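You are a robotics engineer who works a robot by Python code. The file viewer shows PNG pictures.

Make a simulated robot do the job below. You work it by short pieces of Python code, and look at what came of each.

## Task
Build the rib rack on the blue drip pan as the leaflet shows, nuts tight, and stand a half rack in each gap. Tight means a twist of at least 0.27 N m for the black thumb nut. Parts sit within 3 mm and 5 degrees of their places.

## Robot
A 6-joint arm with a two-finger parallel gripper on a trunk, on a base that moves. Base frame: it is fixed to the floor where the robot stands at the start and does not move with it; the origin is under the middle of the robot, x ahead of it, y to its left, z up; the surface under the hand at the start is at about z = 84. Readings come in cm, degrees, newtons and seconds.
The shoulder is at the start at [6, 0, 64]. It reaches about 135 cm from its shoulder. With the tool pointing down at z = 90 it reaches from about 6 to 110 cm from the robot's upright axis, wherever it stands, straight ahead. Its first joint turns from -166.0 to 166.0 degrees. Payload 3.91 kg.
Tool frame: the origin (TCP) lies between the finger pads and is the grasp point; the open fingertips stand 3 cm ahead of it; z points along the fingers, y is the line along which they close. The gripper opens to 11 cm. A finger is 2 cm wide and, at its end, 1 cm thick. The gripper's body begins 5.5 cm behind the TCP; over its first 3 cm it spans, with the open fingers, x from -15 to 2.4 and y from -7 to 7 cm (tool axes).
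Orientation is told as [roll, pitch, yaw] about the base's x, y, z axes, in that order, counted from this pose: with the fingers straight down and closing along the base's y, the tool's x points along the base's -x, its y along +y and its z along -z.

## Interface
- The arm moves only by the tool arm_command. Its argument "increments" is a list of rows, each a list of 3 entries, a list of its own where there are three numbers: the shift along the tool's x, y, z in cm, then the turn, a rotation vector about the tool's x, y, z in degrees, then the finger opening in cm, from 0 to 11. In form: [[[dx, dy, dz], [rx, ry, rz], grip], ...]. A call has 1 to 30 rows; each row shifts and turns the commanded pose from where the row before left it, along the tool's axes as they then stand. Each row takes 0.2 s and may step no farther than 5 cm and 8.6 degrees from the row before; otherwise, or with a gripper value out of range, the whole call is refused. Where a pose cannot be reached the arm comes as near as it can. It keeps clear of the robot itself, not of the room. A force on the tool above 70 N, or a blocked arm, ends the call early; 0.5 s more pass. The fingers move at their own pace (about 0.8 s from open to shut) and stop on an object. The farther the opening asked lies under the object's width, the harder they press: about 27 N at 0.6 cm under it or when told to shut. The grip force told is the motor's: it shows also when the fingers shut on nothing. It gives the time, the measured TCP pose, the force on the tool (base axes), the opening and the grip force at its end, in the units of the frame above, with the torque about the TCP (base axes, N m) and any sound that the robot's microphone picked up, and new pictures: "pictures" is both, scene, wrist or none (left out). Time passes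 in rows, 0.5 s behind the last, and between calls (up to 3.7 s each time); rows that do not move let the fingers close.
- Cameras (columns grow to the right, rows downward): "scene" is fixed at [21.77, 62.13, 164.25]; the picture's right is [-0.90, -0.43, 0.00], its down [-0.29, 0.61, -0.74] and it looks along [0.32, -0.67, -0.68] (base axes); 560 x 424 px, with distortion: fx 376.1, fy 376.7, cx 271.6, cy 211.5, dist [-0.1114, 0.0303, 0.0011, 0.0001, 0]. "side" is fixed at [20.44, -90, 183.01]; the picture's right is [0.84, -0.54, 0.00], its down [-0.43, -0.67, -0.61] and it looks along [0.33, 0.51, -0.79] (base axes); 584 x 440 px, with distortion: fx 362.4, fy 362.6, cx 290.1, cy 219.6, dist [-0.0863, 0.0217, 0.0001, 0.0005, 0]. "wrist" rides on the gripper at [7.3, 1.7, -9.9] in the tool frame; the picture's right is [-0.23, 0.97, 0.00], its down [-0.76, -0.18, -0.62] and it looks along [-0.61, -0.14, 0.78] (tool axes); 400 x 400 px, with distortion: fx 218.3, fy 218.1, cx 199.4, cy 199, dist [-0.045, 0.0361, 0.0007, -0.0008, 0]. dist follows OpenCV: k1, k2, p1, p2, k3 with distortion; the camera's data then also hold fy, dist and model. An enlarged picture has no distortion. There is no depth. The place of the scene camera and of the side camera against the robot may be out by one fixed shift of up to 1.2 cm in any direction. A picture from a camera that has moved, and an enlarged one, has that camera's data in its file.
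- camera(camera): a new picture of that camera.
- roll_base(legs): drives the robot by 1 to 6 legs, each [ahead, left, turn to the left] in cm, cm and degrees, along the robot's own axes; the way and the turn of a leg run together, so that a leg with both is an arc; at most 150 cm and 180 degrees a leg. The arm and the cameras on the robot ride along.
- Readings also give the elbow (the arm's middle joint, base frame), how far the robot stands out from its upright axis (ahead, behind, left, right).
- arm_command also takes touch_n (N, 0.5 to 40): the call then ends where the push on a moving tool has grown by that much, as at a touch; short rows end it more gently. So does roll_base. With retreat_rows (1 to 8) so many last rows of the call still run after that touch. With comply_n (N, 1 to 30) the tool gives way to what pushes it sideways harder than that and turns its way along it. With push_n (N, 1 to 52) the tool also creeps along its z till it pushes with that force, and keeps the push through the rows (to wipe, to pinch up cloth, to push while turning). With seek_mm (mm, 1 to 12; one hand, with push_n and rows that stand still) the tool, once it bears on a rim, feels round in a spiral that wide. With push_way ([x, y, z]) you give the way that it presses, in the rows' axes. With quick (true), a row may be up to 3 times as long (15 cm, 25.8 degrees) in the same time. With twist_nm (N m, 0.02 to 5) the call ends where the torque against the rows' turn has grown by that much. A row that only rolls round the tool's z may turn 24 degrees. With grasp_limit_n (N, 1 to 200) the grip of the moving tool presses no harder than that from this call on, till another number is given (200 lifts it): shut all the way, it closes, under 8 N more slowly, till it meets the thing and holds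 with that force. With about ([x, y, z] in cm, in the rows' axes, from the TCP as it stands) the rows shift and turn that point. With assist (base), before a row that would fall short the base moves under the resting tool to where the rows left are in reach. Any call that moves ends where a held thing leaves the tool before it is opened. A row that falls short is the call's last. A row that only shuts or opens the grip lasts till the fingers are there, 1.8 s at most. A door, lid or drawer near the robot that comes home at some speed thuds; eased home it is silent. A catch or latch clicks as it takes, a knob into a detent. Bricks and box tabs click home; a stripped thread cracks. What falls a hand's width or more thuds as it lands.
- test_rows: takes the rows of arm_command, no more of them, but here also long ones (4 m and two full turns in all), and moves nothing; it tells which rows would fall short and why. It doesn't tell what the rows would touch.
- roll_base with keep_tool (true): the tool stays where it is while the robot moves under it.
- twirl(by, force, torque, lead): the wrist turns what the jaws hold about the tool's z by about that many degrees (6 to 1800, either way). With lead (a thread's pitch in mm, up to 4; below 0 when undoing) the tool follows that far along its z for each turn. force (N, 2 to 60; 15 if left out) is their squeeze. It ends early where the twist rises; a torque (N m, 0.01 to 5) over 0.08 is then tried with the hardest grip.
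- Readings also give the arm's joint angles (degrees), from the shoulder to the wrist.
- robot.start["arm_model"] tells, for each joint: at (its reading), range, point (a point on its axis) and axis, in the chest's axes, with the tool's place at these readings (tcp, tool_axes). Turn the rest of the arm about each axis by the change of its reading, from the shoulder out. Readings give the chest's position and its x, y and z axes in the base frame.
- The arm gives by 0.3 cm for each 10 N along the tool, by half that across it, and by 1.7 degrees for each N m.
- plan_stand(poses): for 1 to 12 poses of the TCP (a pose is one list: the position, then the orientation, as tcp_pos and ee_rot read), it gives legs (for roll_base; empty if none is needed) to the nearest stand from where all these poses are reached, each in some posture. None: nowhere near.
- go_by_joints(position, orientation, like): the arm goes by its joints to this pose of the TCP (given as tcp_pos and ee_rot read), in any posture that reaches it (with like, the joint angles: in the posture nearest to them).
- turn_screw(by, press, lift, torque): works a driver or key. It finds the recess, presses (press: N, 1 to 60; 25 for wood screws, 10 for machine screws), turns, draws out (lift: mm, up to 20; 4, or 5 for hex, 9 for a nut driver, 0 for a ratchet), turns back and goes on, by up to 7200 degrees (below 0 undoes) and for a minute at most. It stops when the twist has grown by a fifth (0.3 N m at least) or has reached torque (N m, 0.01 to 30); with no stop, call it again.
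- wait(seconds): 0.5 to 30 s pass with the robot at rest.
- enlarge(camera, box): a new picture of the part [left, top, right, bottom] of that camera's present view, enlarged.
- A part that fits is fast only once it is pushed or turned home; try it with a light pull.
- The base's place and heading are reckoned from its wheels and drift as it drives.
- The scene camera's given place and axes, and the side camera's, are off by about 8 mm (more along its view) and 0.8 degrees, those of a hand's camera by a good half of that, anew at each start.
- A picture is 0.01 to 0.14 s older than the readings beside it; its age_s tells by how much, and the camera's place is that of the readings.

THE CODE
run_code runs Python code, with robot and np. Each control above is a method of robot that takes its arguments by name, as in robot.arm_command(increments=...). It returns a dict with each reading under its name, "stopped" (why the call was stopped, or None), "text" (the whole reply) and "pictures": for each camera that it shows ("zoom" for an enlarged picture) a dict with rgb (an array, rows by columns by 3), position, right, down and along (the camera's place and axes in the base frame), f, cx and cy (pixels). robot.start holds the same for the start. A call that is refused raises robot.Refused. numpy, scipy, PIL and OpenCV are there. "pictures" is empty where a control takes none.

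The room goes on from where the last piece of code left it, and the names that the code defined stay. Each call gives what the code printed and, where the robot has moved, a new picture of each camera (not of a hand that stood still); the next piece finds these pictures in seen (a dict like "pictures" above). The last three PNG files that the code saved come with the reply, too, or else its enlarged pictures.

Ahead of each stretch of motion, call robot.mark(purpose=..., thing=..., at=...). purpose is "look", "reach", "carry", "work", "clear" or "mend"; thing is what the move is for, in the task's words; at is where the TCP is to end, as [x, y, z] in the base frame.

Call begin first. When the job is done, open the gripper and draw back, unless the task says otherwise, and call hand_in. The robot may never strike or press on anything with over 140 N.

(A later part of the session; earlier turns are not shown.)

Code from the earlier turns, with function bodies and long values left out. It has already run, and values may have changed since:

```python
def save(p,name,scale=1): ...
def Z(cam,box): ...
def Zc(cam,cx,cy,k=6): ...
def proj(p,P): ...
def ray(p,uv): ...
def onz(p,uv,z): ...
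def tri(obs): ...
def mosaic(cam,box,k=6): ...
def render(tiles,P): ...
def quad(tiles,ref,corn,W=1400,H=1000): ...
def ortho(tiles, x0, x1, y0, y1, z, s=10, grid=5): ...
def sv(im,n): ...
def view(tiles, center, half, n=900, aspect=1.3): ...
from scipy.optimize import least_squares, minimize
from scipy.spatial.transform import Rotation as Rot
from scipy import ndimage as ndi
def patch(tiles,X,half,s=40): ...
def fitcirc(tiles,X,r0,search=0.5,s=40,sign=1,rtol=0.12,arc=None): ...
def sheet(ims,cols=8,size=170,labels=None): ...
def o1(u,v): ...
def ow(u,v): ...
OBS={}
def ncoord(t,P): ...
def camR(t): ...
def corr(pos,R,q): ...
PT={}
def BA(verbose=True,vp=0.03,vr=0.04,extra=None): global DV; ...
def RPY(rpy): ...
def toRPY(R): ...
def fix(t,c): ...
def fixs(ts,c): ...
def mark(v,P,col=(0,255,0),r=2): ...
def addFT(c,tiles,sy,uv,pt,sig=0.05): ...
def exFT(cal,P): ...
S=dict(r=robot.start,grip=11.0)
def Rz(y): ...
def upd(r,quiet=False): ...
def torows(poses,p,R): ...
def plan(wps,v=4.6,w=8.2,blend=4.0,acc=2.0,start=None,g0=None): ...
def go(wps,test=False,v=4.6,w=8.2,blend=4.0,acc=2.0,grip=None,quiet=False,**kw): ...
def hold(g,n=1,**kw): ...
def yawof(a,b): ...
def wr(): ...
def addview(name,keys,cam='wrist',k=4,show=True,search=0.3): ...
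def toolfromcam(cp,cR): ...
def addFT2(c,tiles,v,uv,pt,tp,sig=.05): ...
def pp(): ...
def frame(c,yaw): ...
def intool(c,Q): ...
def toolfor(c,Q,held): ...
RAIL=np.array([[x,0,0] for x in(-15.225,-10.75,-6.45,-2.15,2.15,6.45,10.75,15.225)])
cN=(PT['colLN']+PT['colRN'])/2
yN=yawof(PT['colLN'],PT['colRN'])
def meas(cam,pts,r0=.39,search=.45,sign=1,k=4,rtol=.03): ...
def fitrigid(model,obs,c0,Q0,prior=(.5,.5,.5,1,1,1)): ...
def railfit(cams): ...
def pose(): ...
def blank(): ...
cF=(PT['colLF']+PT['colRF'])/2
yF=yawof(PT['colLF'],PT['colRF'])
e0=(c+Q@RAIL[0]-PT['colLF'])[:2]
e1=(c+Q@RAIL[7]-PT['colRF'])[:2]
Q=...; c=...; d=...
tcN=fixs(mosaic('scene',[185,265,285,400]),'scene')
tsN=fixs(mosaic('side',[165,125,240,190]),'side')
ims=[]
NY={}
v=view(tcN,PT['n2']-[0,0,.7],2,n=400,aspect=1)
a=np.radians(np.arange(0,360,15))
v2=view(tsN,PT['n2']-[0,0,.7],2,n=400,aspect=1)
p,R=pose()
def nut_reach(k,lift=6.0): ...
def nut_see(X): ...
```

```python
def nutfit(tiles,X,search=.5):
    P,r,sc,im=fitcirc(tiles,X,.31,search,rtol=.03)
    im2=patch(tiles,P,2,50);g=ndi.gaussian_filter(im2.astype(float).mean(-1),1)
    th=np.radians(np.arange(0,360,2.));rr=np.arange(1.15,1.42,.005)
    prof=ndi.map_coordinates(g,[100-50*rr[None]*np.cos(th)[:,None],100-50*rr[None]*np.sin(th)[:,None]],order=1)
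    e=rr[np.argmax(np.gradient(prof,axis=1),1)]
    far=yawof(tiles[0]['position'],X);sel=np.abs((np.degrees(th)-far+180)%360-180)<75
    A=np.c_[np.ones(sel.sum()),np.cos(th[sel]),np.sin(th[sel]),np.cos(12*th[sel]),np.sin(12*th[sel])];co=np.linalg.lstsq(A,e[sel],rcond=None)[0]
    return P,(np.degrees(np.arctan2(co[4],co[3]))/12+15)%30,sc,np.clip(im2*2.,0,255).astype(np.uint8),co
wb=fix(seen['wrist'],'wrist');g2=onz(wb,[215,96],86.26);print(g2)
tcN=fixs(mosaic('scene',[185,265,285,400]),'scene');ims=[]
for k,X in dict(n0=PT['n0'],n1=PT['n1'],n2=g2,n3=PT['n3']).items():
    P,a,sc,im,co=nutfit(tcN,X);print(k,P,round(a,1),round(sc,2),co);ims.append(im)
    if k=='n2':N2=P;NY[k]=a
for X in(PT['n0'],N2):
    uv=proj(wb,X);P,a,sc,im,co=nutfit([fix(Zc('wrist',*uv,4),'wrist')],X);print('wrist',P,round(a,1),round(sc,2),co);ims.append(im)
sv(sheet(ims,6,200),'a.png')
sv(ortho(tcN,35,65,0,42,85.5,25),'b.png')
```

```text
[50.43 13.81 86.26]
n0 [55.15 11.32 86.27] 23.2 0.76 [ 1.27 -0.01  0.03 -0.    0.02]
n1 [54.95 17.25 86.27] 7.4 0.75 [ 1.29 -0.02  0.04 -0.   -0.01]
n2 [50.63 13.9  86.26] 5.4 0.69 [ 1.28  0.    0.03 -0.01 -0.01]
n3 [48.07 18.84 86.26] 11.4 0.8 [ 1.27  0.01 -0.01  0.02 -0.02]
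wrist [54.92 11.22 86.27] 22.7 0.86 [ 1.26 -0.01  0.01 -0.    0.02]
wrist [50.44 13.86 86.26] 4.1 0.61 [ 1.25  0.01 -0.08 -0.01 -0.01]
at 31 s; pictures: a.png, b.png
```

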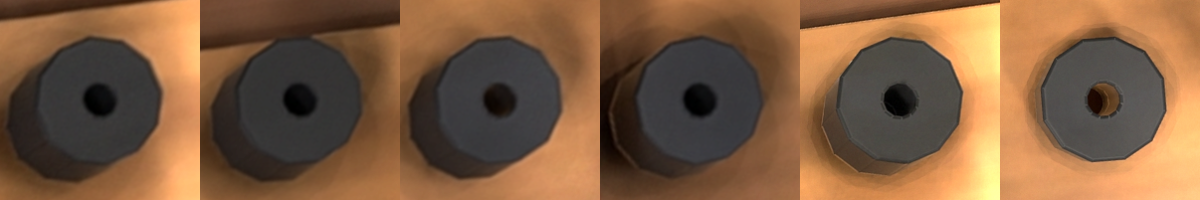

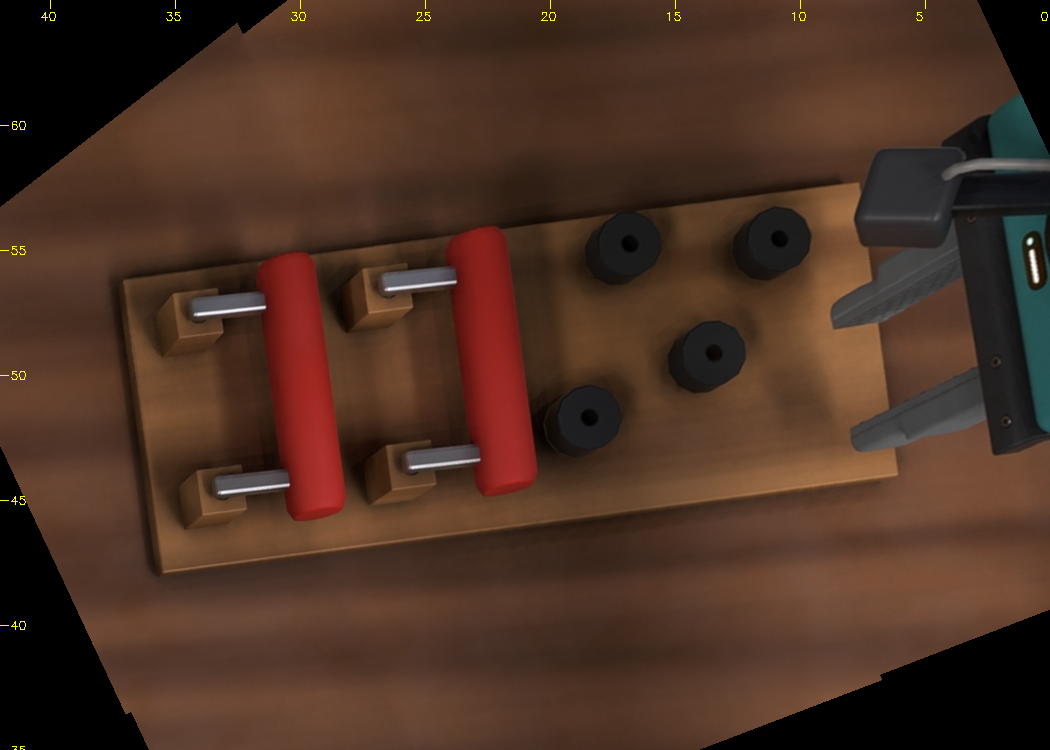

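```python
PT['n2']=N2.copy();NY['n2']=4.5
for kk in [k for k in OBS if k[0]=='n2']:OBS.pop(kk)
X=np.array([50.44,13.86,86.26]);Rn=Rz(NY['n2']-90)
robot.mark(purpose='reach',thing='black thumb nut',at=[50.44,13.86,88.2])
go([([X[0],X[1],89.9],Rn,3.8)],v=2.5);pp()
m=nut_see(X)
```

```text
t 33.5 p [50.13, 13.91, 89.74] rot [0.2, 0.2, -85.5] F [0.0, -0.2, 0.5] T [0.01, 0.01, 0.02] gap 3.77 0.1 j [-17.4, -11.5, 0.0, 119.6, 0.1, 71.6, 102.9] stop None ["joints allow a turn about the tool's z of: [70.0, -270.0]"]
pose [50.21 13.85 89.75] [  0.18   0.2  -85.52]
nut seen [50.42 13.71 86.26] vs [50.44 13.86 86.26] in tool [-0.17  0.19  3.49] 0.82 0.356
at 33 s; pictures: scene, wrist, side, a.png
```

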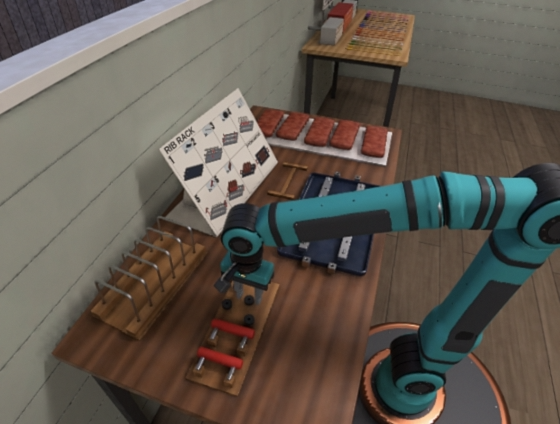

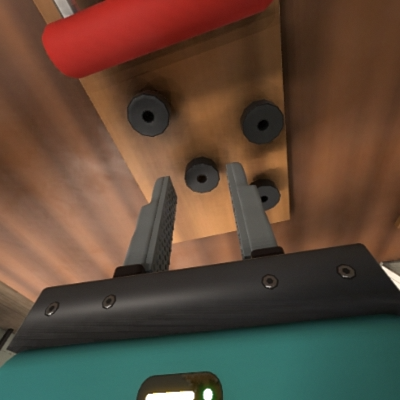

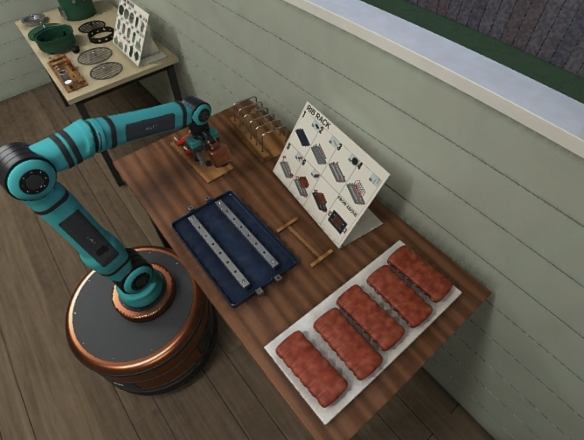

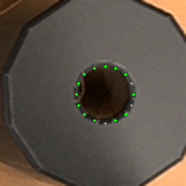

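```python
def locate(ms,pts,sp=.15,sr=.08,verbose=True):
    """true tool pose in the fixed cameras' frame from wrist measurements ms of known points pts"""
    w=robot.camera(camera='wrist')['pictures']['wrist'];a,A=toolfromcam(w['position'],camR(w));p,R=pose()
    o=A.T@(ms[0]['o']-a);D=[A.T@(m['P']-m['o'])/np.linalg.norm(m['P']-m['o']) for m in ms]
    def f(x):
        q=p+x[:3];Q=Rot.from_rotvec(np.radians(x[3:])).as_matrix()@R
        return np.r_[np.concatenate([np.cross(X-(q+Q@o),Q@d)/.03 for X,d in zip(pts,D)]),x[:3]/sp,x[3:]/sr]
    s=least_squares(f,np.zeros(6),loss='soft_l1',f_scale=2)
    if verbose:print('locate',s.x,'res',np.linalg.norm(s.fun[:-6].reshape(-1,3),axis=1)*.03)
    return p+s.x[:3],Rot.from_rotvec(np.radians(s.x[3:])).as_matrix()@R
ks=['n1','n2','n3'];ms=meas('wrist',[PT[k] for k in ks],.33,.5,rtol=.04)
sv(sheet([np.clip(m['im']*2.,0,255).astype(np.uint8) for m in ms],3,200),'a.png')
pt,Rt=locate(ms,[PT[k] for k in ks]);p,R=pose()
d=PT['n2']+[0,0,1.95]-pt;print(d,'nut in tool',Rt.T@(PT['n2']-pt))
d[:2]*=.85
go([(p+d,Rn,3.6)],v=1.0,acc=1.5);pp()
ms=meas('wrist',[PT[k] for k in ks],.33,.5,rtol=.04)
pt,Rt=locate(ms,[PT[k] for k in ks]);print('nut in tool',Rt.T@(PT['n2']-pt))
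```

```text
locate [ 0.28  0.2   0.07  0.   -0.    0.  ] res [0.02 0.01 0.  ]
[ 0.13 -0.14 -1.62] nut in tool [-0.17  0.11  3.57]
t 34.7 p [50.65, 13.83, 88.24] rot [0.1, 0.2, -85.5] F [-0.3, -0.2, 1.0] T [-0.01, 0.0, -0.01] gap 3.66 0.2 j [-17.2, -10.9, 0.0, 120.7, 0.1, 70.0, 102.7] stop None ["joints allow a turn about the tool's z of: [70.0, -270.0]"]
pose [50.64 13.83 88.22] [  0.13   0.18 -85.47]
locate [0.04 0.13 0.09 0.   0.   0.01] res [0.01 0.01 0.01]
nut in tool [-0.05 -0.06  2.05]
at 35 s; pictures: scene, wrist, side, a.png
```

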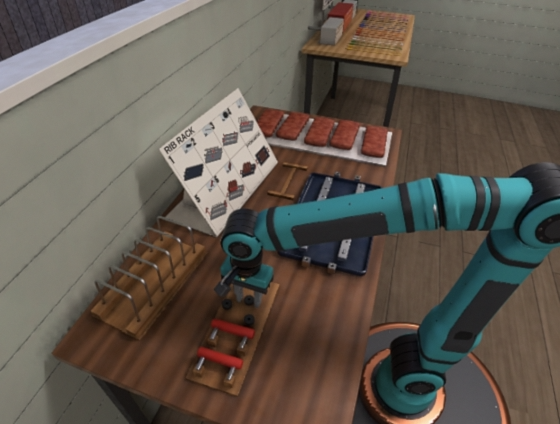

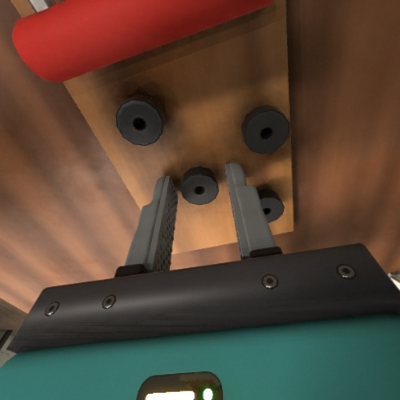

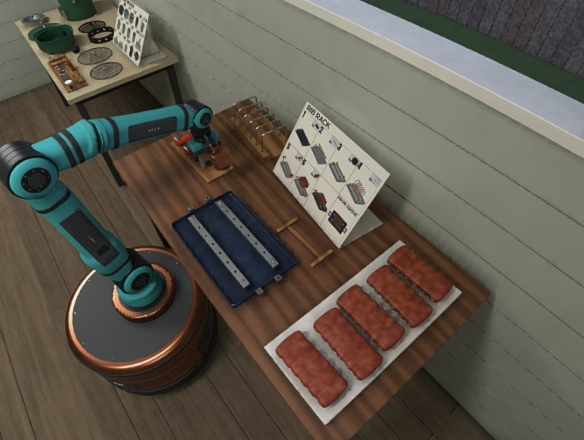

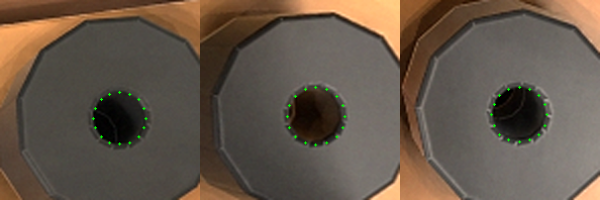

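```python
def railpose(c,yaw,idx_scene,idx_side):
    c,Q=frame(c,yaw);obs=[];ims=[];lab=[]
    for cam,idx in(('scene',idx_scene),('side',idx_side)):
        for i,m in zip(idx,meas(cam,[c+Q@RAIL[i] for i in idx],search=.35)):
            if m['sc']>.85 and m['r']>.35:obs.append((i,m))
    c,Q=fitrigid(RAIL,obs,c,Q,(.5,.5,.02,.01,.03,1));print(len(obs),c,Rot.from_matrix(Q).as_euler('xyz',degrees=True))
    return np.array([c+Q@x for x in RAIL])
HN=railpose(cN+[0,0,1.6],yN,[1,2,6],[1,2,3,4,5,6]);HF=railpose(cF+[0,0,1.6],yF,[1,2,6],[1,2,3,4,5,6])
print(HN[[0,7]],HF[[0,7]])
hold(0)
def nut_in_tool(zt):
    w=fix(robot.camera(camera='wrist')['pictures']['wrist'],'wrist');w0=robot.camera(camera='wrist')['pictures']['wrist'];a,A=toolfromcam(w0['position'],camR(w0))
    m=meas('wrist',[a+A@[0,0,zt]],.33,.35,rtol=.04)[0];x=A.T@(m['P']-a);print('nut in tool',x,round(m['sc'],2));return x,m
zt=(Rt.T@(PT['n2']-pt))[2];NT,m=nut_in_tool(zt)
def nut_carry(stud,yaw):
    p,R=pose();X=PT[stud];Rs=Rz(yaw);q=np.array([X[0],X[1],88.5+.55+1.55])-Rs@NT
    robot.mark(purpose='carry',thing='thumb nut onto its stud',at=[float(q[0]),float(q[1]),float(q[2]-.7)])
    go([([p[0],p[1],95],R,0),([q[0],q[1],95.6],Rs,0),(q,Rs,0)],v=4.2,blend=[3.5,2.2],acc=2.6);pp()
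nut_carry('colLF',6)
```

```text
res [0.01 0.01 0.02 0.01 0.01 0.   0.02]
7 [ 35.62 -24.66  87.12] [ -0.     0.01 -83.95]
res [0.   0.02 0.01 0.01 0.01 0.01 0.01]
7 [ 46.53 -23.51  87.12] [ -0.     0.   -84.09]
[[ 34.01  -9.52  87.12]
 [ 37.22 -39.8   87.11]] [[ 44.96  -8.36  87.12]
 [ 48.09 -38.65  87.11]]
t 35.3 p [50.65, 13.81, 88.23] rot [0.0, 0.2, -85.4] F [-0.3, -0.1, -0.6] T [0.02, 0.0, -0.04] gap 2.4 27.6 j [-17.2, -10.9, 0.0, 120.7, 0.1, 70.1, 102.7] stop None ['mean force: [0.14, -0.23, 0.21]', "joints allow a turn about the tool's z of: [70.0, -270.0]"]
nut in tool [-0.06 -0.    2.05] 0.76
t 39.1 p [44.74, -8.43, 92.78] rot [-0.2, 0.2, 6.1] F [-0.2, 0.1, 0.1] T [-0.02, 0.0, 0.07] gap 2.4 26.7 j [12.2, -18.7, 0.0, 122.2, -0.3, 76.7, -18.2] stop None ["joints allow a turn about the tool's z of: [190.0, -150.0]"]
pose [44.75 -8.48 92.74] [-0.19  0.29  6.11]
at 39 s; pictures: scene, wrist, side, 347_zoom.png, 348_zoom.png, 353_zoom.png
```

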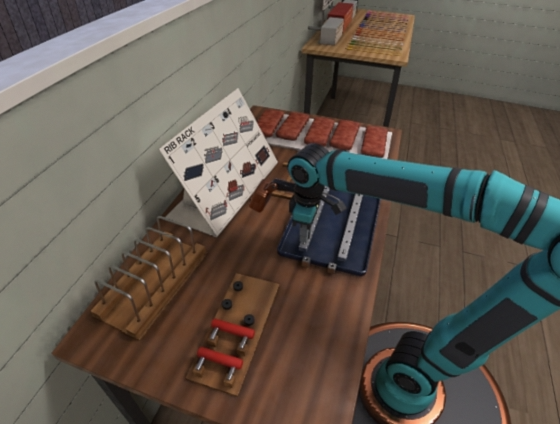

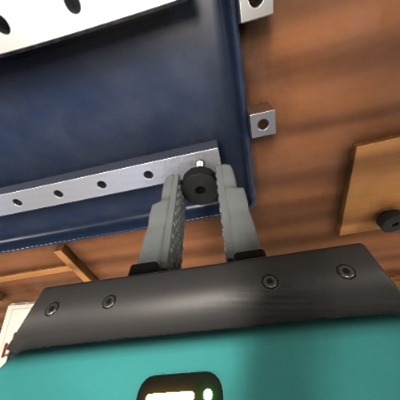

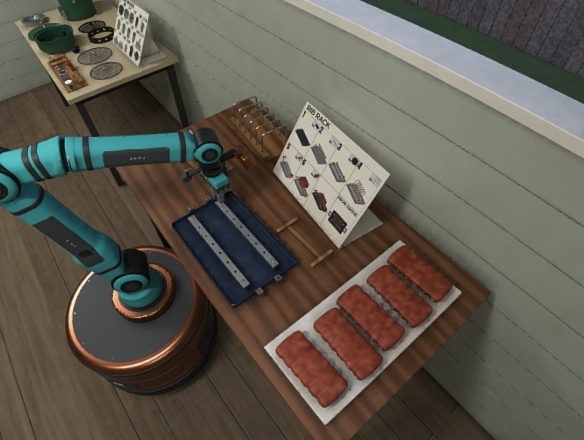

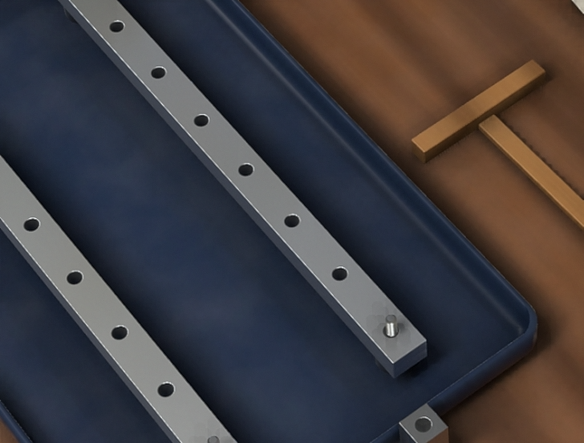

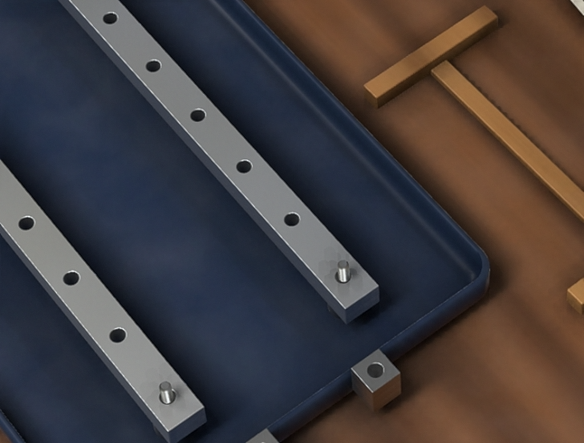

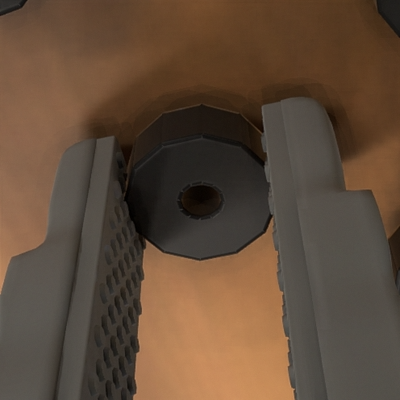

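```python
def refs():
    return [x for x in HF[1:7]]+[x for x in HN[1:7]]+[PT[k] for k in('lugLF','lugLN','lugRF','lugRN')]
def locate_auto(pts=None,maxn=8,search=.4,show=True,minsc=.9):
    pts=refs() if pts is None else pts
    w=fix(robot.camera(camera='wrist')['pictures']['wrist'],'wrist');c=[]
    for X in pts:
        if (X-w['position'])@w['along']<3:continue
        u,v=proj(w,X)
        if 12<u<388 and 12<v<(290-u*.125)-10:c.append(X)
    c=sorted(c,key=lambda X:np.linalg.norm(X-w['position']))[:maxn]
    ms=meas('wrist',c,.395,search,rtol=.03)
    if show:sv(sheet([m['im'] for m in ms],8,150,['%.2f %.2f'%(m['r'],m['sc']) for m in ms]),'a.png')
    ok=[m for m in ms if m['sc']>minsc and .36<m['r']<.44]
    e=np.array([m['P']-m['X'] for m in ok]);med=np.median(e,0);ok=[m for m,x in zip(ok,e) if np.linalg.norm(x-med)<.25]
    return locate(ok,[m['X'] for m in ok])
def nut_err(stud):
    pt,Rt=locate_auto();nb=pt+Rt@(NT+[0,0,1.55]);e=nb-(PT[stud]+[0,0,3]);print('nut bottom - stud tip',e,'tool',pt,toRPY(Rt));return e
NT,m=nut_in_tool(zt);e=nut_err('colLF')
v=view([fix(Zc('scene',305,240),'scene')],PT['colLF']+[0,0,3.5],3,n=600,aspect=1);mark(v,[PT['colLF']+[0,0,z] for z in(2,3,4,5)]);sv(v['rgb'],'b.png')
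```

```text
nut in tool [-0.04  0.01  2.05] 0.8
locate [ 0.09  0.09  0.14  0.02  0.   -0.01] res [0.02 0.01 0.01 0.   0.01]
nut bottom - stud tip [-0.05  0.03  0.77] tool [44.83 -8.39 92.88] [-0.17  0.29  6.1 ]
at 39 s; pictures: a.png, b.png
```

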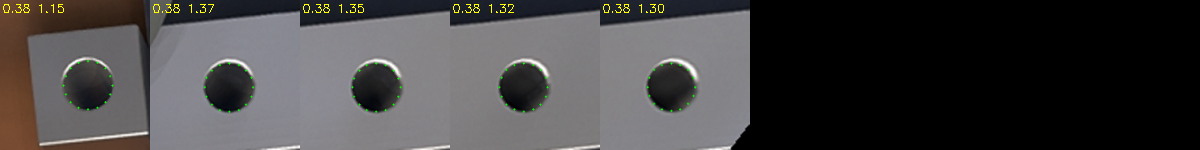

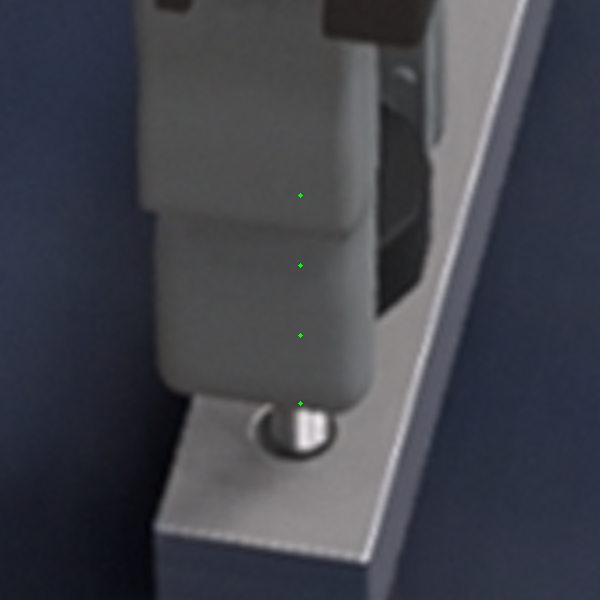

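```python
p,R=pose();d=np.r_[-e[:2]*.7,0]
go([(p+d+[0,0,-.4],Rz(6.1),0),(p+d+[0,0,-1.7],Rz(6.1),0)],v=.25,acc=1,blend=0,touch_n=4);pp()
NT,m=nut_in_tool(zt);e=nut_err('colLF')
```

```text
t 40.9 p [44.93, -8.55, 91.86] rot [-0.1, -0.1, 6.1] F [0.4, 0.4, 1.9] T [0.0, 0.04, -0.01] gap 2.4 26.6 j [12.4, -18.6, 0.0, 123.0, 0.1, 75.4, -18.5] stop stopped in row 6: the force on the tool changed by as much as was asked; the commanded pose now lies on the row's line, as far along as the tool got ["joints allow a turn about the tool's z of: [190.0, -150.0]", "stopped in row 6: the force on the tool changed by as much as was asked; the commanded pose now lies on the row's line, as far along as the tool got"]
pose [44.92 -8.5  91.84] [ 0.01 -0.08  6.17]
nut in tool [-0.05  0.02  2.05] 0.64
locate [ 0.01  0.06  0.11  0.02  0.   -0.04] res [0.02 0.01 0.01 0.01]
nut bottom - stud tip [ 0.07  0.01 -0.16] tool [44.93 -8.44 91.95] [ 0.03 -0.08  6.14]
at 41 s; pictures: scene, wrist, side, a.png
```

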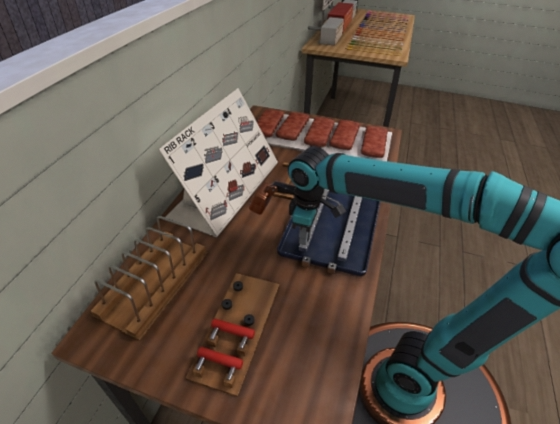

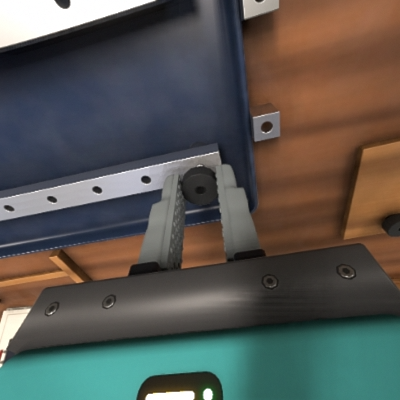

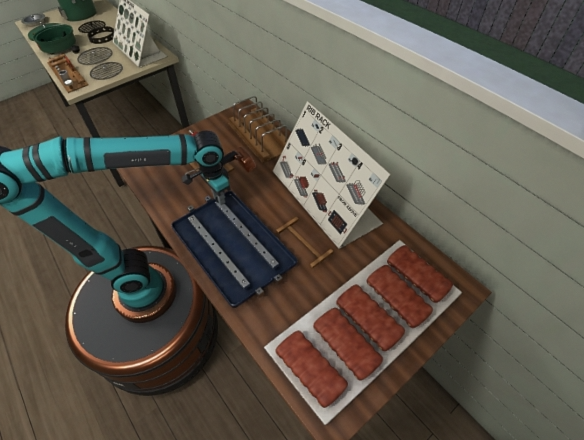

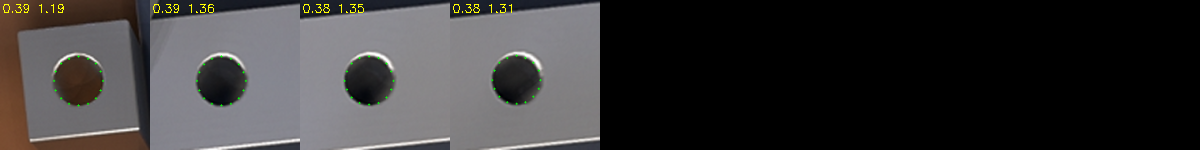

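```python
p,R=pose()
robot.mark(purpose='work',thing='screw the thumb nut tight',at=[float(p[0]),float(p[1]),float(p[2]-1.25)])
upd(robot.arm_command(increments=[[[0,0,0],[0,0,a],0] for a in[14,22,22,22,22,22,22,20,14]],push_n=4,twist_nm=.25));pp()
NT,m=nut_in_tool(zt);e=nut_err('colLF')
```

```text
t 43.6 p [44.97, -8.49, 90.99] rot [0.2, 0.1, -174.1] F [-4.5, 0.1, 3.4] T [-0.02, 0.04, 0.02] gap 2.39 26.9 j [12.2, -18.4, 0.0, 123.8, -0.2, 74.4, 161.9] stop None ["joints allow a turn about the tool's z of: [10.0, -330.0]"]
pose [44.93 -8.49 91.02] [   0.21    0.14 -174.08]
nut in tool [-0.03  0.02  2.05] 0.88
locate [0.09 0.05 0.04 0.06 0.01 0.11] res [0.03 0.07 0.13]
nut bottom - stud tip [ 0.09 -0.06 -1.06] tool [45.02 -8.44 91.06] [   0.15    0.14 -173.96]
at 44 s; pictures: scene, wrist, side, a.png
```

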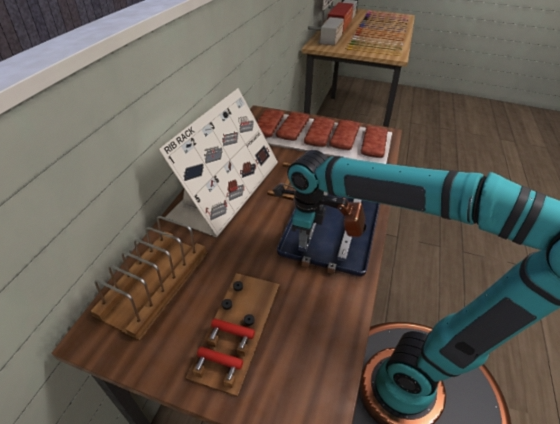

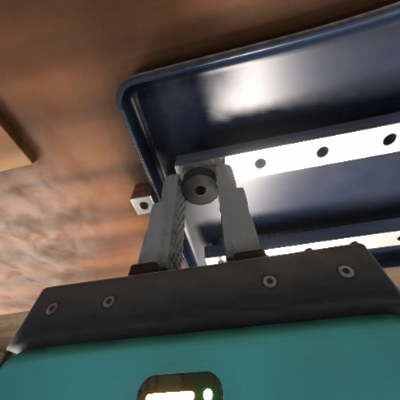

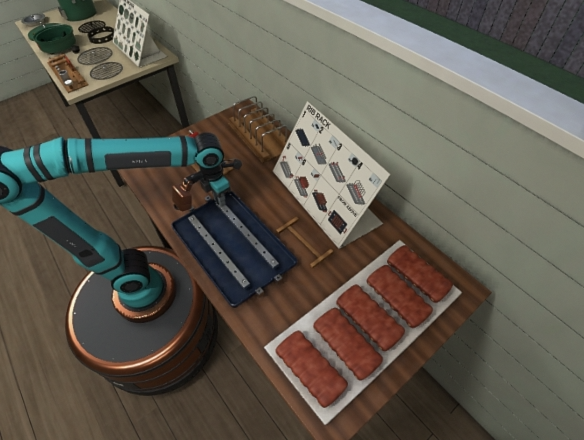

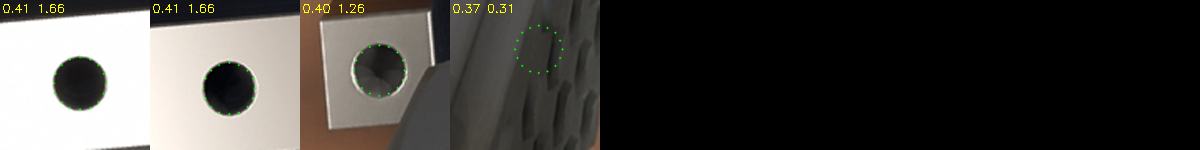

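```python
def pancheck():
    for cam in('scene','side'):
        ks=['lugLF','lugLN','lugRF','lugRN']
        print(cam,[(k,np.round((m['P']-m['X'])[:2],2).tolist()) for k,m in zip(ks,meas(cam,[PT[k] for k in ks],.385,.5)) if m['sc']>.8])
    blank()
pancheck()
r=robot.twirl(by=1800,force=15,torque=0.38,lead=1.0);upd(r);print(r['text']);pp();S['grip']=r['finger_gap']
pancheck()
```

```text
scene [('lugLF', [0.06, 0.01]), ('lugLN', [0.06, 0.03])]
side [('lugLF', [0.06, 0.01]), ('lugRF', [0.0, -0.0]), ('lugRN', [-0.0, 0.02])]
t 108.1 p [44.93, -8.43, 90.85] rot [0.3, 0.5, -164.9] F [-0.6, 0.8, -0.1] T [-0.02, 0.0, 0.02] gap 3.76 0.0 j [12.3, -18.6, 0.0, 124.2, 0.0, 73.7, 152.7] stop None ['mean force: [-1.06, 0.22, 0.03]', 'fingers rolled: 1070.0', 'strokes: 7']
time: 108.1
tcp_pos: [44.93, -8.43, 90.85]
ee_rot: [0.3, 0.5, -164.9]
wrist_force: [-0.6, 0.8, -0.1]
mean force: [-1.06, 0.22, 0.03]
torque: [-0.02, 0.0, 0.02]
finger_gap: 3.76
grasp_force: 0.0
joint angles: [12.3, -18.6, 0.0, 124.2, 0.0, 73.7, 152.7]
elbow: [-8.17, 3.39, 121.8]
robot x, y, heading: [0.1, 0.02, 0.0]
stands out: [54.9, 30.5, 30.5, 30.5]
chest position: [6.12, -0.02, 64.01]
chest axes: [[1.0, 0.0, -0.0014], [0.0, 1.0, 0.0001], [0.0014, -0.0001, 1.0]]
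fingers rolled: 1070.0
strokes: 7
pose [44.93 -8.48 90.81] [   0.28    0.54 -164.92]
scene [('lugLF', [0.04, 0.03]), ('lugLN', [0.04, 0.05])]
side [('lugLF', [0.04, 0.04]), ('lugRF', [0.01, 0.02]), ('lugRN', [0.0, 0.04])]
at 108 s; pictures: scene, wrist, side, a.png
```

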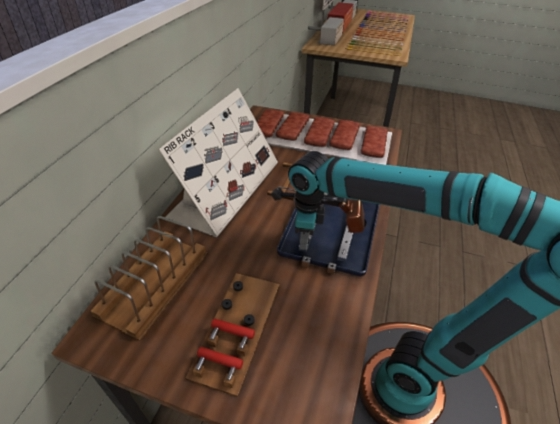

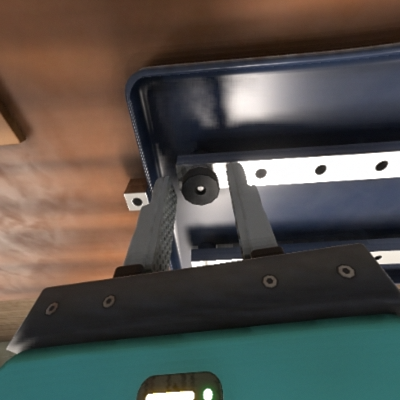

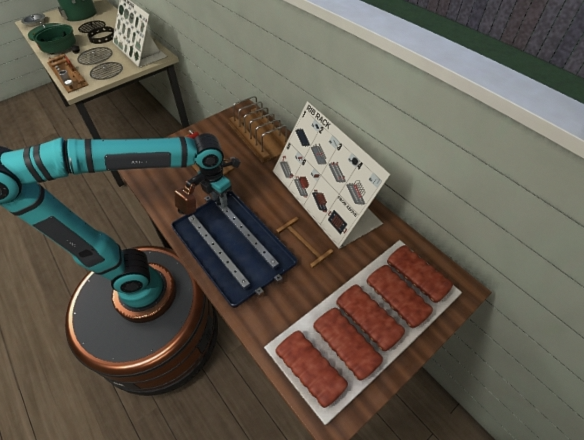

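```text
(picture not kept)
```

```python
def zoomview(cam,X,half,n=500,aspect=1,gain=1,k=None):
    b=fix(robot.camera(camera=cam)['pictures'][cam],cam);uv=proj(b,X)
    D=np.linalg.norm(np.array(X)-b['position']);hp=half*aspect/D*b['f']*1.25
    k=k or (4 if cam=='wrist' else 6);H_,W_=b['rgb'].shape[:2]
    if hp<H_/k/2: ts=[Zc(cam,uv[0],uv[1],k)]
    else: ts=mosaic(cam,[max(uv[0]-hp,0),max(uv[1]-hp,0),min(uv[0]+hp,W_),min(uv[1]+hp,H_)],k)
    v=view(fixs(ts,cam),X,half,n,aspect);v['rgb']=np.clip(v['rgb']*float(gain),0,255).astype(np.uint8);return v
X=PT['colLF']+[.04,.03,0];a=np.radians(np.arange(0,360,15));vs=[]
for cam in('wrist','scene','side'):
    v=zoomview(cam,X+[0,0,2.5],2.2,460,gain=1.8);mark(v,X+np.c_[1.3*np.cos(a),1.3*np.sin(a),3.15+0*a],r=1);mark(v,X+[0,0,3.15],r=1);vs.append(v['rgb'])
sv(np.hstack(vs),'a.png')
```

```text
at 108 s; pictures: a.png
```

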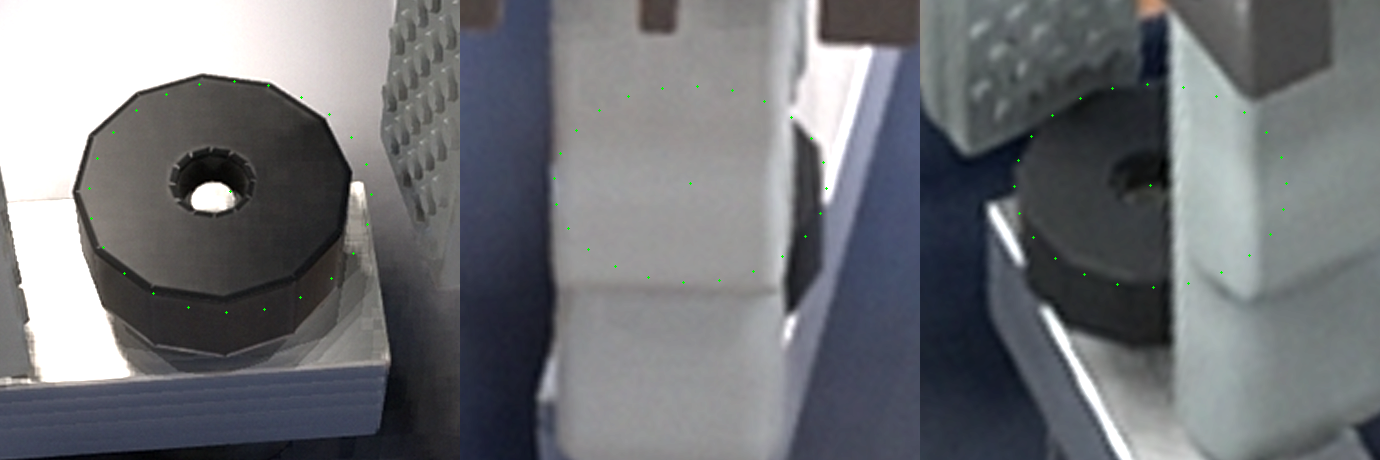

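```python
r=robot.twirl(by=1080,force=15,torque=0.38,lead=1.0);upd(r);pp();S['grip']=r['finger_gap']
pancheck()
```

```text
t 148.0 p [44.7, -8.47, 90.59] rot [0.1, 0.1, -31.4] F [0.1, -0.6, 0.9] T [0.0, -0.02, 0.0] gap 3.7 0.2 j [12.4, -18.5, 0.0, 124.2, 0.1, 74.3, 19.1] stop the twist at the wrist rose to the torque asked for ['mean force: [0.05, 0.16, -0.15]', 'fingers rolled: 394.0', 'strokes: 5', 'stopped: the twist at the wrist rose to the torque asked for']
pose [44.67 -8.47 90.57] [  0.08   0.13 -31.49]
scene [('lugLF', [0.02, 0.05]), ('lugLN', [0.03, 0.06])]
side [('lugLN', [0.02, 0.05]), ('lugRF', [0.0, 0.03]), ('lugRN', [0.0, 0.06])]
at 148 s; pictures: scene, wrist, side, a.png
```

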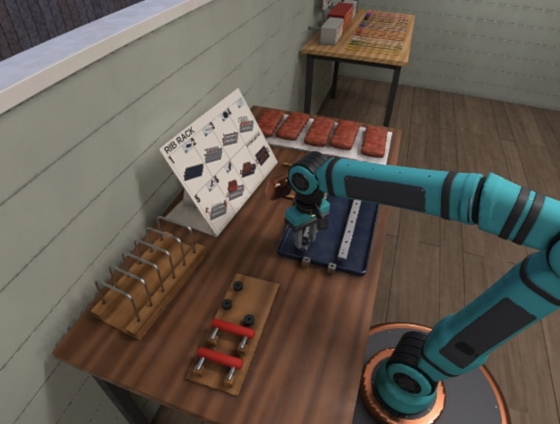

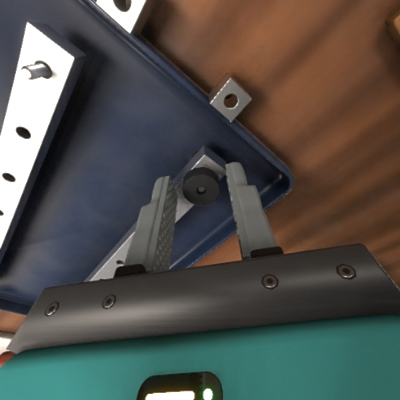

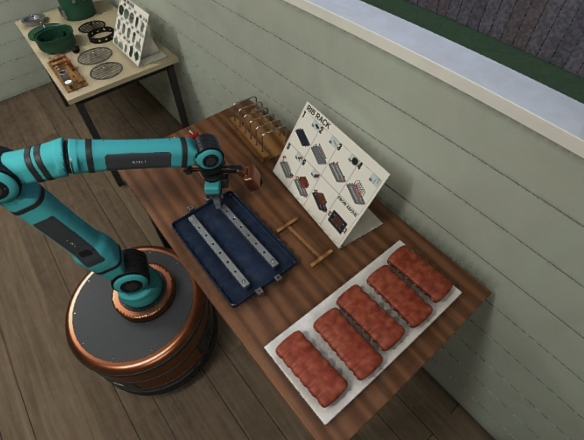

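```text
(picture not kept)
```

```python
BIAS=np.array([.05,.08,.09])
def locate(ms,pts,sp=(.15,.15,.07),sr=.08,verbose=True):
    w=robot.camera(camera='wrist')['pictures']['wrist'];a,A=toolfromcam(w['position'],camR(w));p,R=pose();p=p+BIAS
    o=A.T@(ms[0]['o']-a);D=[A.T@(m['P']-m['o'])/np.linalg.norm(m['P']-m['o']) for m in ms]
    def f(x):
        q=p+x[:3];Q=Rot.from_rotvec(np.radians(x[3:])).as_matrix()@R
        return np.r_[np.concatenate([np.cross(X-(q+Q@o),Q@d)/.03 for X,d in zip(pts,D)]),x[:3]/np.array(sp),x[3:]/sr]
    s=least_squares(f,np.zeros(6),loss='soft_l1',f_scale=2)
    if verbose:print('locate',s.x,'res',np.linalg.norm(s.fun[:-6].reshape(-1,3),axis=1)*.03)
    return p+s.x[:3],Rot.from_rotvec(np.radians(s.x[3:])).as_matrix()@R
def nut_reach(k,yaw):
    X=PT[k]-BIAS;Rn=Rz(yaw);p,R=pose()
    robot.mark(purpose='reach',thing='black thumb nut',at=[float(X[0]),float(X[1]),88.2])
    zt=95.5
    go([([p[0],p[1],zt],R,3.8),([X[0],X[1],zt],Rn,3.8),([X[0],X[1],90.0],Rn,3.8)],v=4.4,blend=[2.5,3],acc=2.6);pp()
def nut_loc(k,left):
    ms=meas('wrist',[PT[j] for j in left],.33,.5,rtol=.04);ok=[(j,m) for j,m in zip(left,ms) if m and m['sc']>.5]
    sv(sheet([np.clip(m['im']*2.,0,255).astype(np.uint8) for m in ms if m],3,200),'a.png')
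    if k not in [j for j,m in ok]: print('NUT NOT FOUND');return None
    pt,Rt=locate([m for j,m in ok],[PT[j] for j,m in ok]);x=Rt.T@(PT[k]-pt);print([j for j,m in ok],'nut in tool',x);return pt,Rt,x
def nut_grip(k,left,yaw):
    global NT,zt
    o=nut_loc(k,left)
    if o is None:return False
    p,R=pose();d=PT[k]+[0,0,2.0]-o[0];d[:2]*=.8
    go([(p+d,Rz(yaw),3.6)],v=1.0,acc=1.5)
    o=nut_loc(k,left)
    if o is None or abs(o[2][0])>.16:return False
    zt=o[2][2];hold(0);NT,m=nut_in_tool(zt);return True
nut_reach('n0',-67.5)
ok=nut_grip('n0',['n0','n1','n3'],-67.5);print(ok)
X=PT['colLF']+[.02,.05,3.15];ms=[meas(c,[X],.31,.4)[0] for c in('scene','side')];print([(m['P'],m['sc']) for m in ms])
sv(np.hstack([zoomview(c,X-[0,0,.8],2.2,400,gain=1.8)['rgb'] for c in('scene','side')]),'b.png')
```

```text
t 150.4 p [55.12, 11.55, 89.98] rot [0.0, 0.2, -67.3] F [-0.6, 0.5, 0.1] T [0.02, 0.01, 0.02] gap 3.7 0.1 j [-13.2, -7.5, 0.0, 115.7, 0.1, 71.6, 80.4] stop None ["joints allow a turn about the tool's z of: [90.0, -250.0]"]
pose [55.24 11.52 89.97] [  0.07   0.13 -67.26]
locate [0.1  0.01 0.05 0.   0.   0.01] res [0.01 0.02 0.01]
['n0', 'n1', 'n3'] nut in tool [-0.17 -0.34  3.84]
t 151.6 p [55.08, 11.16, 88.22] rot [0.0, 0.1, -67.8] F [-0.4, 1.4, 0.1] T [-0.02, -0.01, -0.01] gap 3.7 0.1 j [-12.8, -7.3, 0.0, 117.3, 0.1, 69.8, 80.5] stop None ["joints allow a turn about the tool's z of: [90.0, -250.0]"]
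locate [0.05 0.06 0.09 0.01 0.01 0.01] res [0.02 0.02 0.02]
['n0', 'n1', 'n3'] nut in tool [ 0.07 -0.03  2.12]
t 152.1 p [55.08, 11.14, 88.21] rot [0.0, 0.1, -67.8] F [-0.5, 0.2, 0.2] T [0.02, -0.02, 0.0] gap 2.39 27.2 j [-12.8, -7.3, 0.0, 117.3, 0.1, 69.9, 80.5] stop None ['mean force: [-0.12, 0.19, 0.08]', "joints allow a turn about the tool's z of: [90.0, -250.0]"]
nut in tool [0.04 0.01 2.12] 0.8
True
[(array([44.94, -8.41, 88.66]), np.float64(0.47455740169708505)), (array([44.94, -8.34, 88.66]), np.float64(0.4669734739190732))]
at 152 s; pictures: scene, wrist, side, a.png, b.png
```

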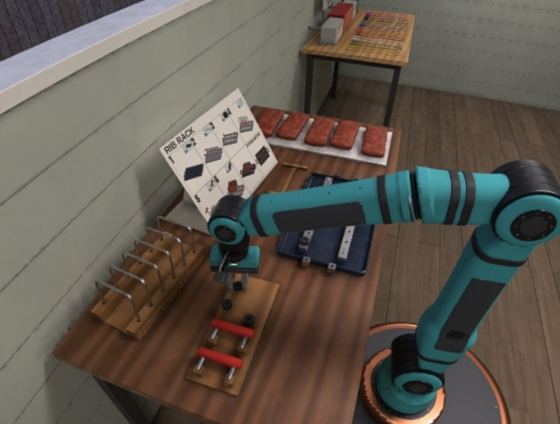

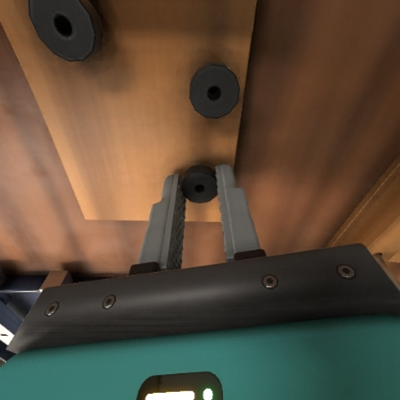

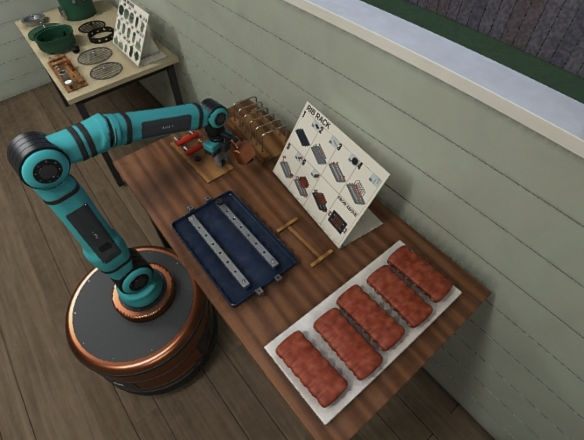

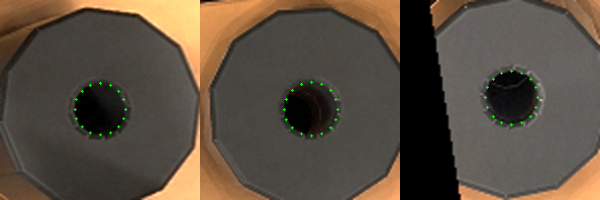

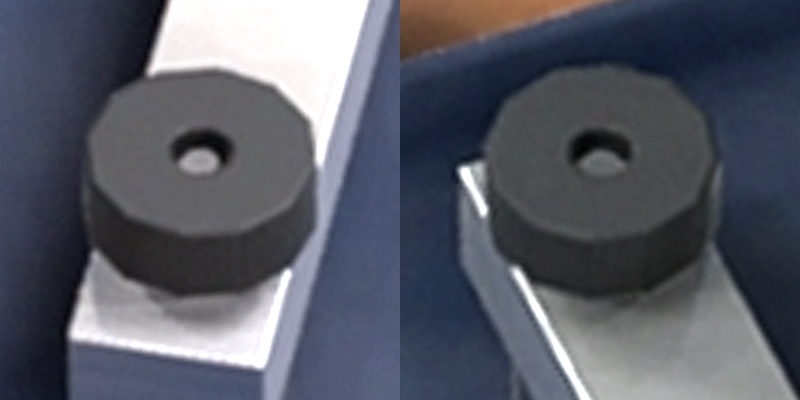

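```python
PAN=['lugLF','lugLN','lugRF','lugRN','colLF','colLN','colRF','colRN']
def panupdate(cams=('scene','side'),rails=True):
    global HN,HF
    ks=PAN[:4];A=[];B=[]
    for cam in cams:
        for k,m in zip(ks,meas(cam,[PT[k] for k in ks],.385,.5)):
            if m['sc']>.82 and m['r']>.35:A.append(m['X'][:2]);B.append(m['P'][:2])
    A=np.array(A);B=np.array(B);c0=np.mean([PT[k][:2] for k in ks],0)
    def T(x,P):
        a=np.radians(x[2]);M=np.array([[np.cos(a),-np.sin(a)],[np.sin(a),np.cos(a)]]);return (P-c0)@M.T+c0+x[:2]
    s=least_squares(lambda x:np.r_[((T(x,A)-B)/.02).ravel(),x/.3],np.zeros(3),loss='cauchy');print('pan moved',s.x,len(A),np.abs(s.fun[:-3]).max()*.02)
    for k in PAN:PT[k][:2]=T(s.x,PT[k][:2])
    HN[:,:2]=T(s.x,HN[:,:2]);HF[:,:2]=T(s.x,HF[:,:2])
    if rails:
        HN=railpose((HN[0]+HN[7])/2,yawof(HN[0],HN[7]),[1,2,5,6],[1,2,3,4,5,6]);HF=railpose((HF[0]+HF[7])/2,yawof(HF[0],HF[7]),[1,2,5,6],[1,2,3,4,5,6])
    blank()
panupdate()
def nut_carry(stud,yaw):
    p,R=pose();X=PT[stud]-BIAS;Rs=Rz(yaw);q=np.array([X[0],X[1],X[2]+3+.6+1.55])-Rs@NT
    robot.mark(purpose='carry',thing='thumb nut onto its stud',at=[float(q[0]),float(q[1]),float(q[2]-.7)])
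    go([([p[0],p[1],95.6],R,0),([q[0],q[1],95.9],Rs,0),(q,Rs,0)],v=4.4,blend=[3.5,2.4],acc=2.8);pp()
def nut_set(stud,yaw):
    global NT
    NT,m=nut_in_tool(zt);e=nut_err(stud)
    if np.linalg.norm(e[:2])>.2:
        p,R=pose();d=np.r_[-e[:2]*.8,-(e[2]-.3)]
        go([(p+d,Rz(yaw),0)],v=.4,acc=1);e=nut_err(stud)
    p,R=pose();d=np.r_[-e[:2]*.75,0]
    go([(p+d+[0,0,-max(e[2]-.2,.1)],Rz(yaw),0),(p+d+[0,0,-e[2]-1.25],Rz(yaw),0)],v=.3,acc=1,blend=0,touch_n=4)
    NT,m=nut_in_tool(zt);e=nut_err(stud);return e
nut_carry('colRF',6);e=nut_set('colRF',6)
```

```text
pan moved [ 0.02  0.05 -0.03] 7 0.018835150477691798
res [0.01 0.01 0.01 0.02 0.01 0.01 0.01 0.02]
8 [ 35.63 -24.61  87.11] [  0.     0.01 -83.96]
res [0.01 0.02 0.01 0.01 0.   0.   0.02]
7 [ 46.54 -23.46  87.12] [  0.     0.01 -84.1 ]
t 156.7 p [48.05, -38.73, 93.13] rot [-0.2, 0.1, 5.7] F [-0.4, -1.0, -0.6] T [0.0, 0.02, 0.02] gap 2.39 26.7 j [42.6, -1.8, 0.0, 106.7, -0.2, 74.9, -48.3] stop None ["joints allow a turn about the tool's z of: [220.0, -120.0]"]
pose [ 48.02 -38.8   93.07] [-0.19  0.15  5.8 ]
nut in tool [0.04 0.01 2.12] 0.84
locate [-0.08 -0.01  0.04  0.    0.01  0.  ] res [0.01 0.01 0.01 0.   0.  ]
nut bottom - stud tip [-0.19 -0.08  1.02] tool [ 47.99 -38.72  93.2 ] [-0.19  0.16  5.81]
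t 157.6 p [48.25, -38.46, 92.29] rot [0.0, -0.3, 6.4] F [0.1, 0.3, 0.2] T [-0.04, 0.01, -0.01] gap 2.39 27.0 j [42.6, -1.6, 0.0, 107.2, 0.3, 74.1, -48.9] stop None ["joints allow a turn about the tool's z of: [220.0, -120.0]"]
locate [-0.11 -0.07  0.12  0.01  0.01 -0.01] res [0.01 0.01 0.01 0.01 0.01]
nut bottom - stud tip [0.03 0.06 0.35] tool [ 48.18 -38.6   92.53] [ 0.03 -0.27  6.36]
t 158.9 p [48.22, -38.77, 91.82] rot [0.1, 0.3, 5.8] F [1.4, 2.2, 0.8] T [0.07, -0.07, 0.0] gap 2.39 27.3 j [42.6, -1.4, 0.0, 107.5, -0.1, 73.8, -48.4] stop stopped in row 4: the force on the tool changed by as much as was asked; the commanded pose now lies on the row's line, as far along as the tool got ["joints allow a turn about the tool's z of: [220.0, -120.0]", "stopped in row 4: the force on the tool changed by as much as was asked; the commanded pose now lies on the row's line, as far along as the tool got"]
nut in tool [0.04 0.01 2.12] 0.88
locate [-0.12  0.    0.07 -0.    0.01  0.02] res [0.01 0.01 0.01 0.01]
nut bottom - stud tip [-0.02 -0.1  -0.18] tool [ 48.17 -38.76  92.  ] [0.05 0.27 5.81]
at 159 s; pictures: scene, wrist, side, a.png
```

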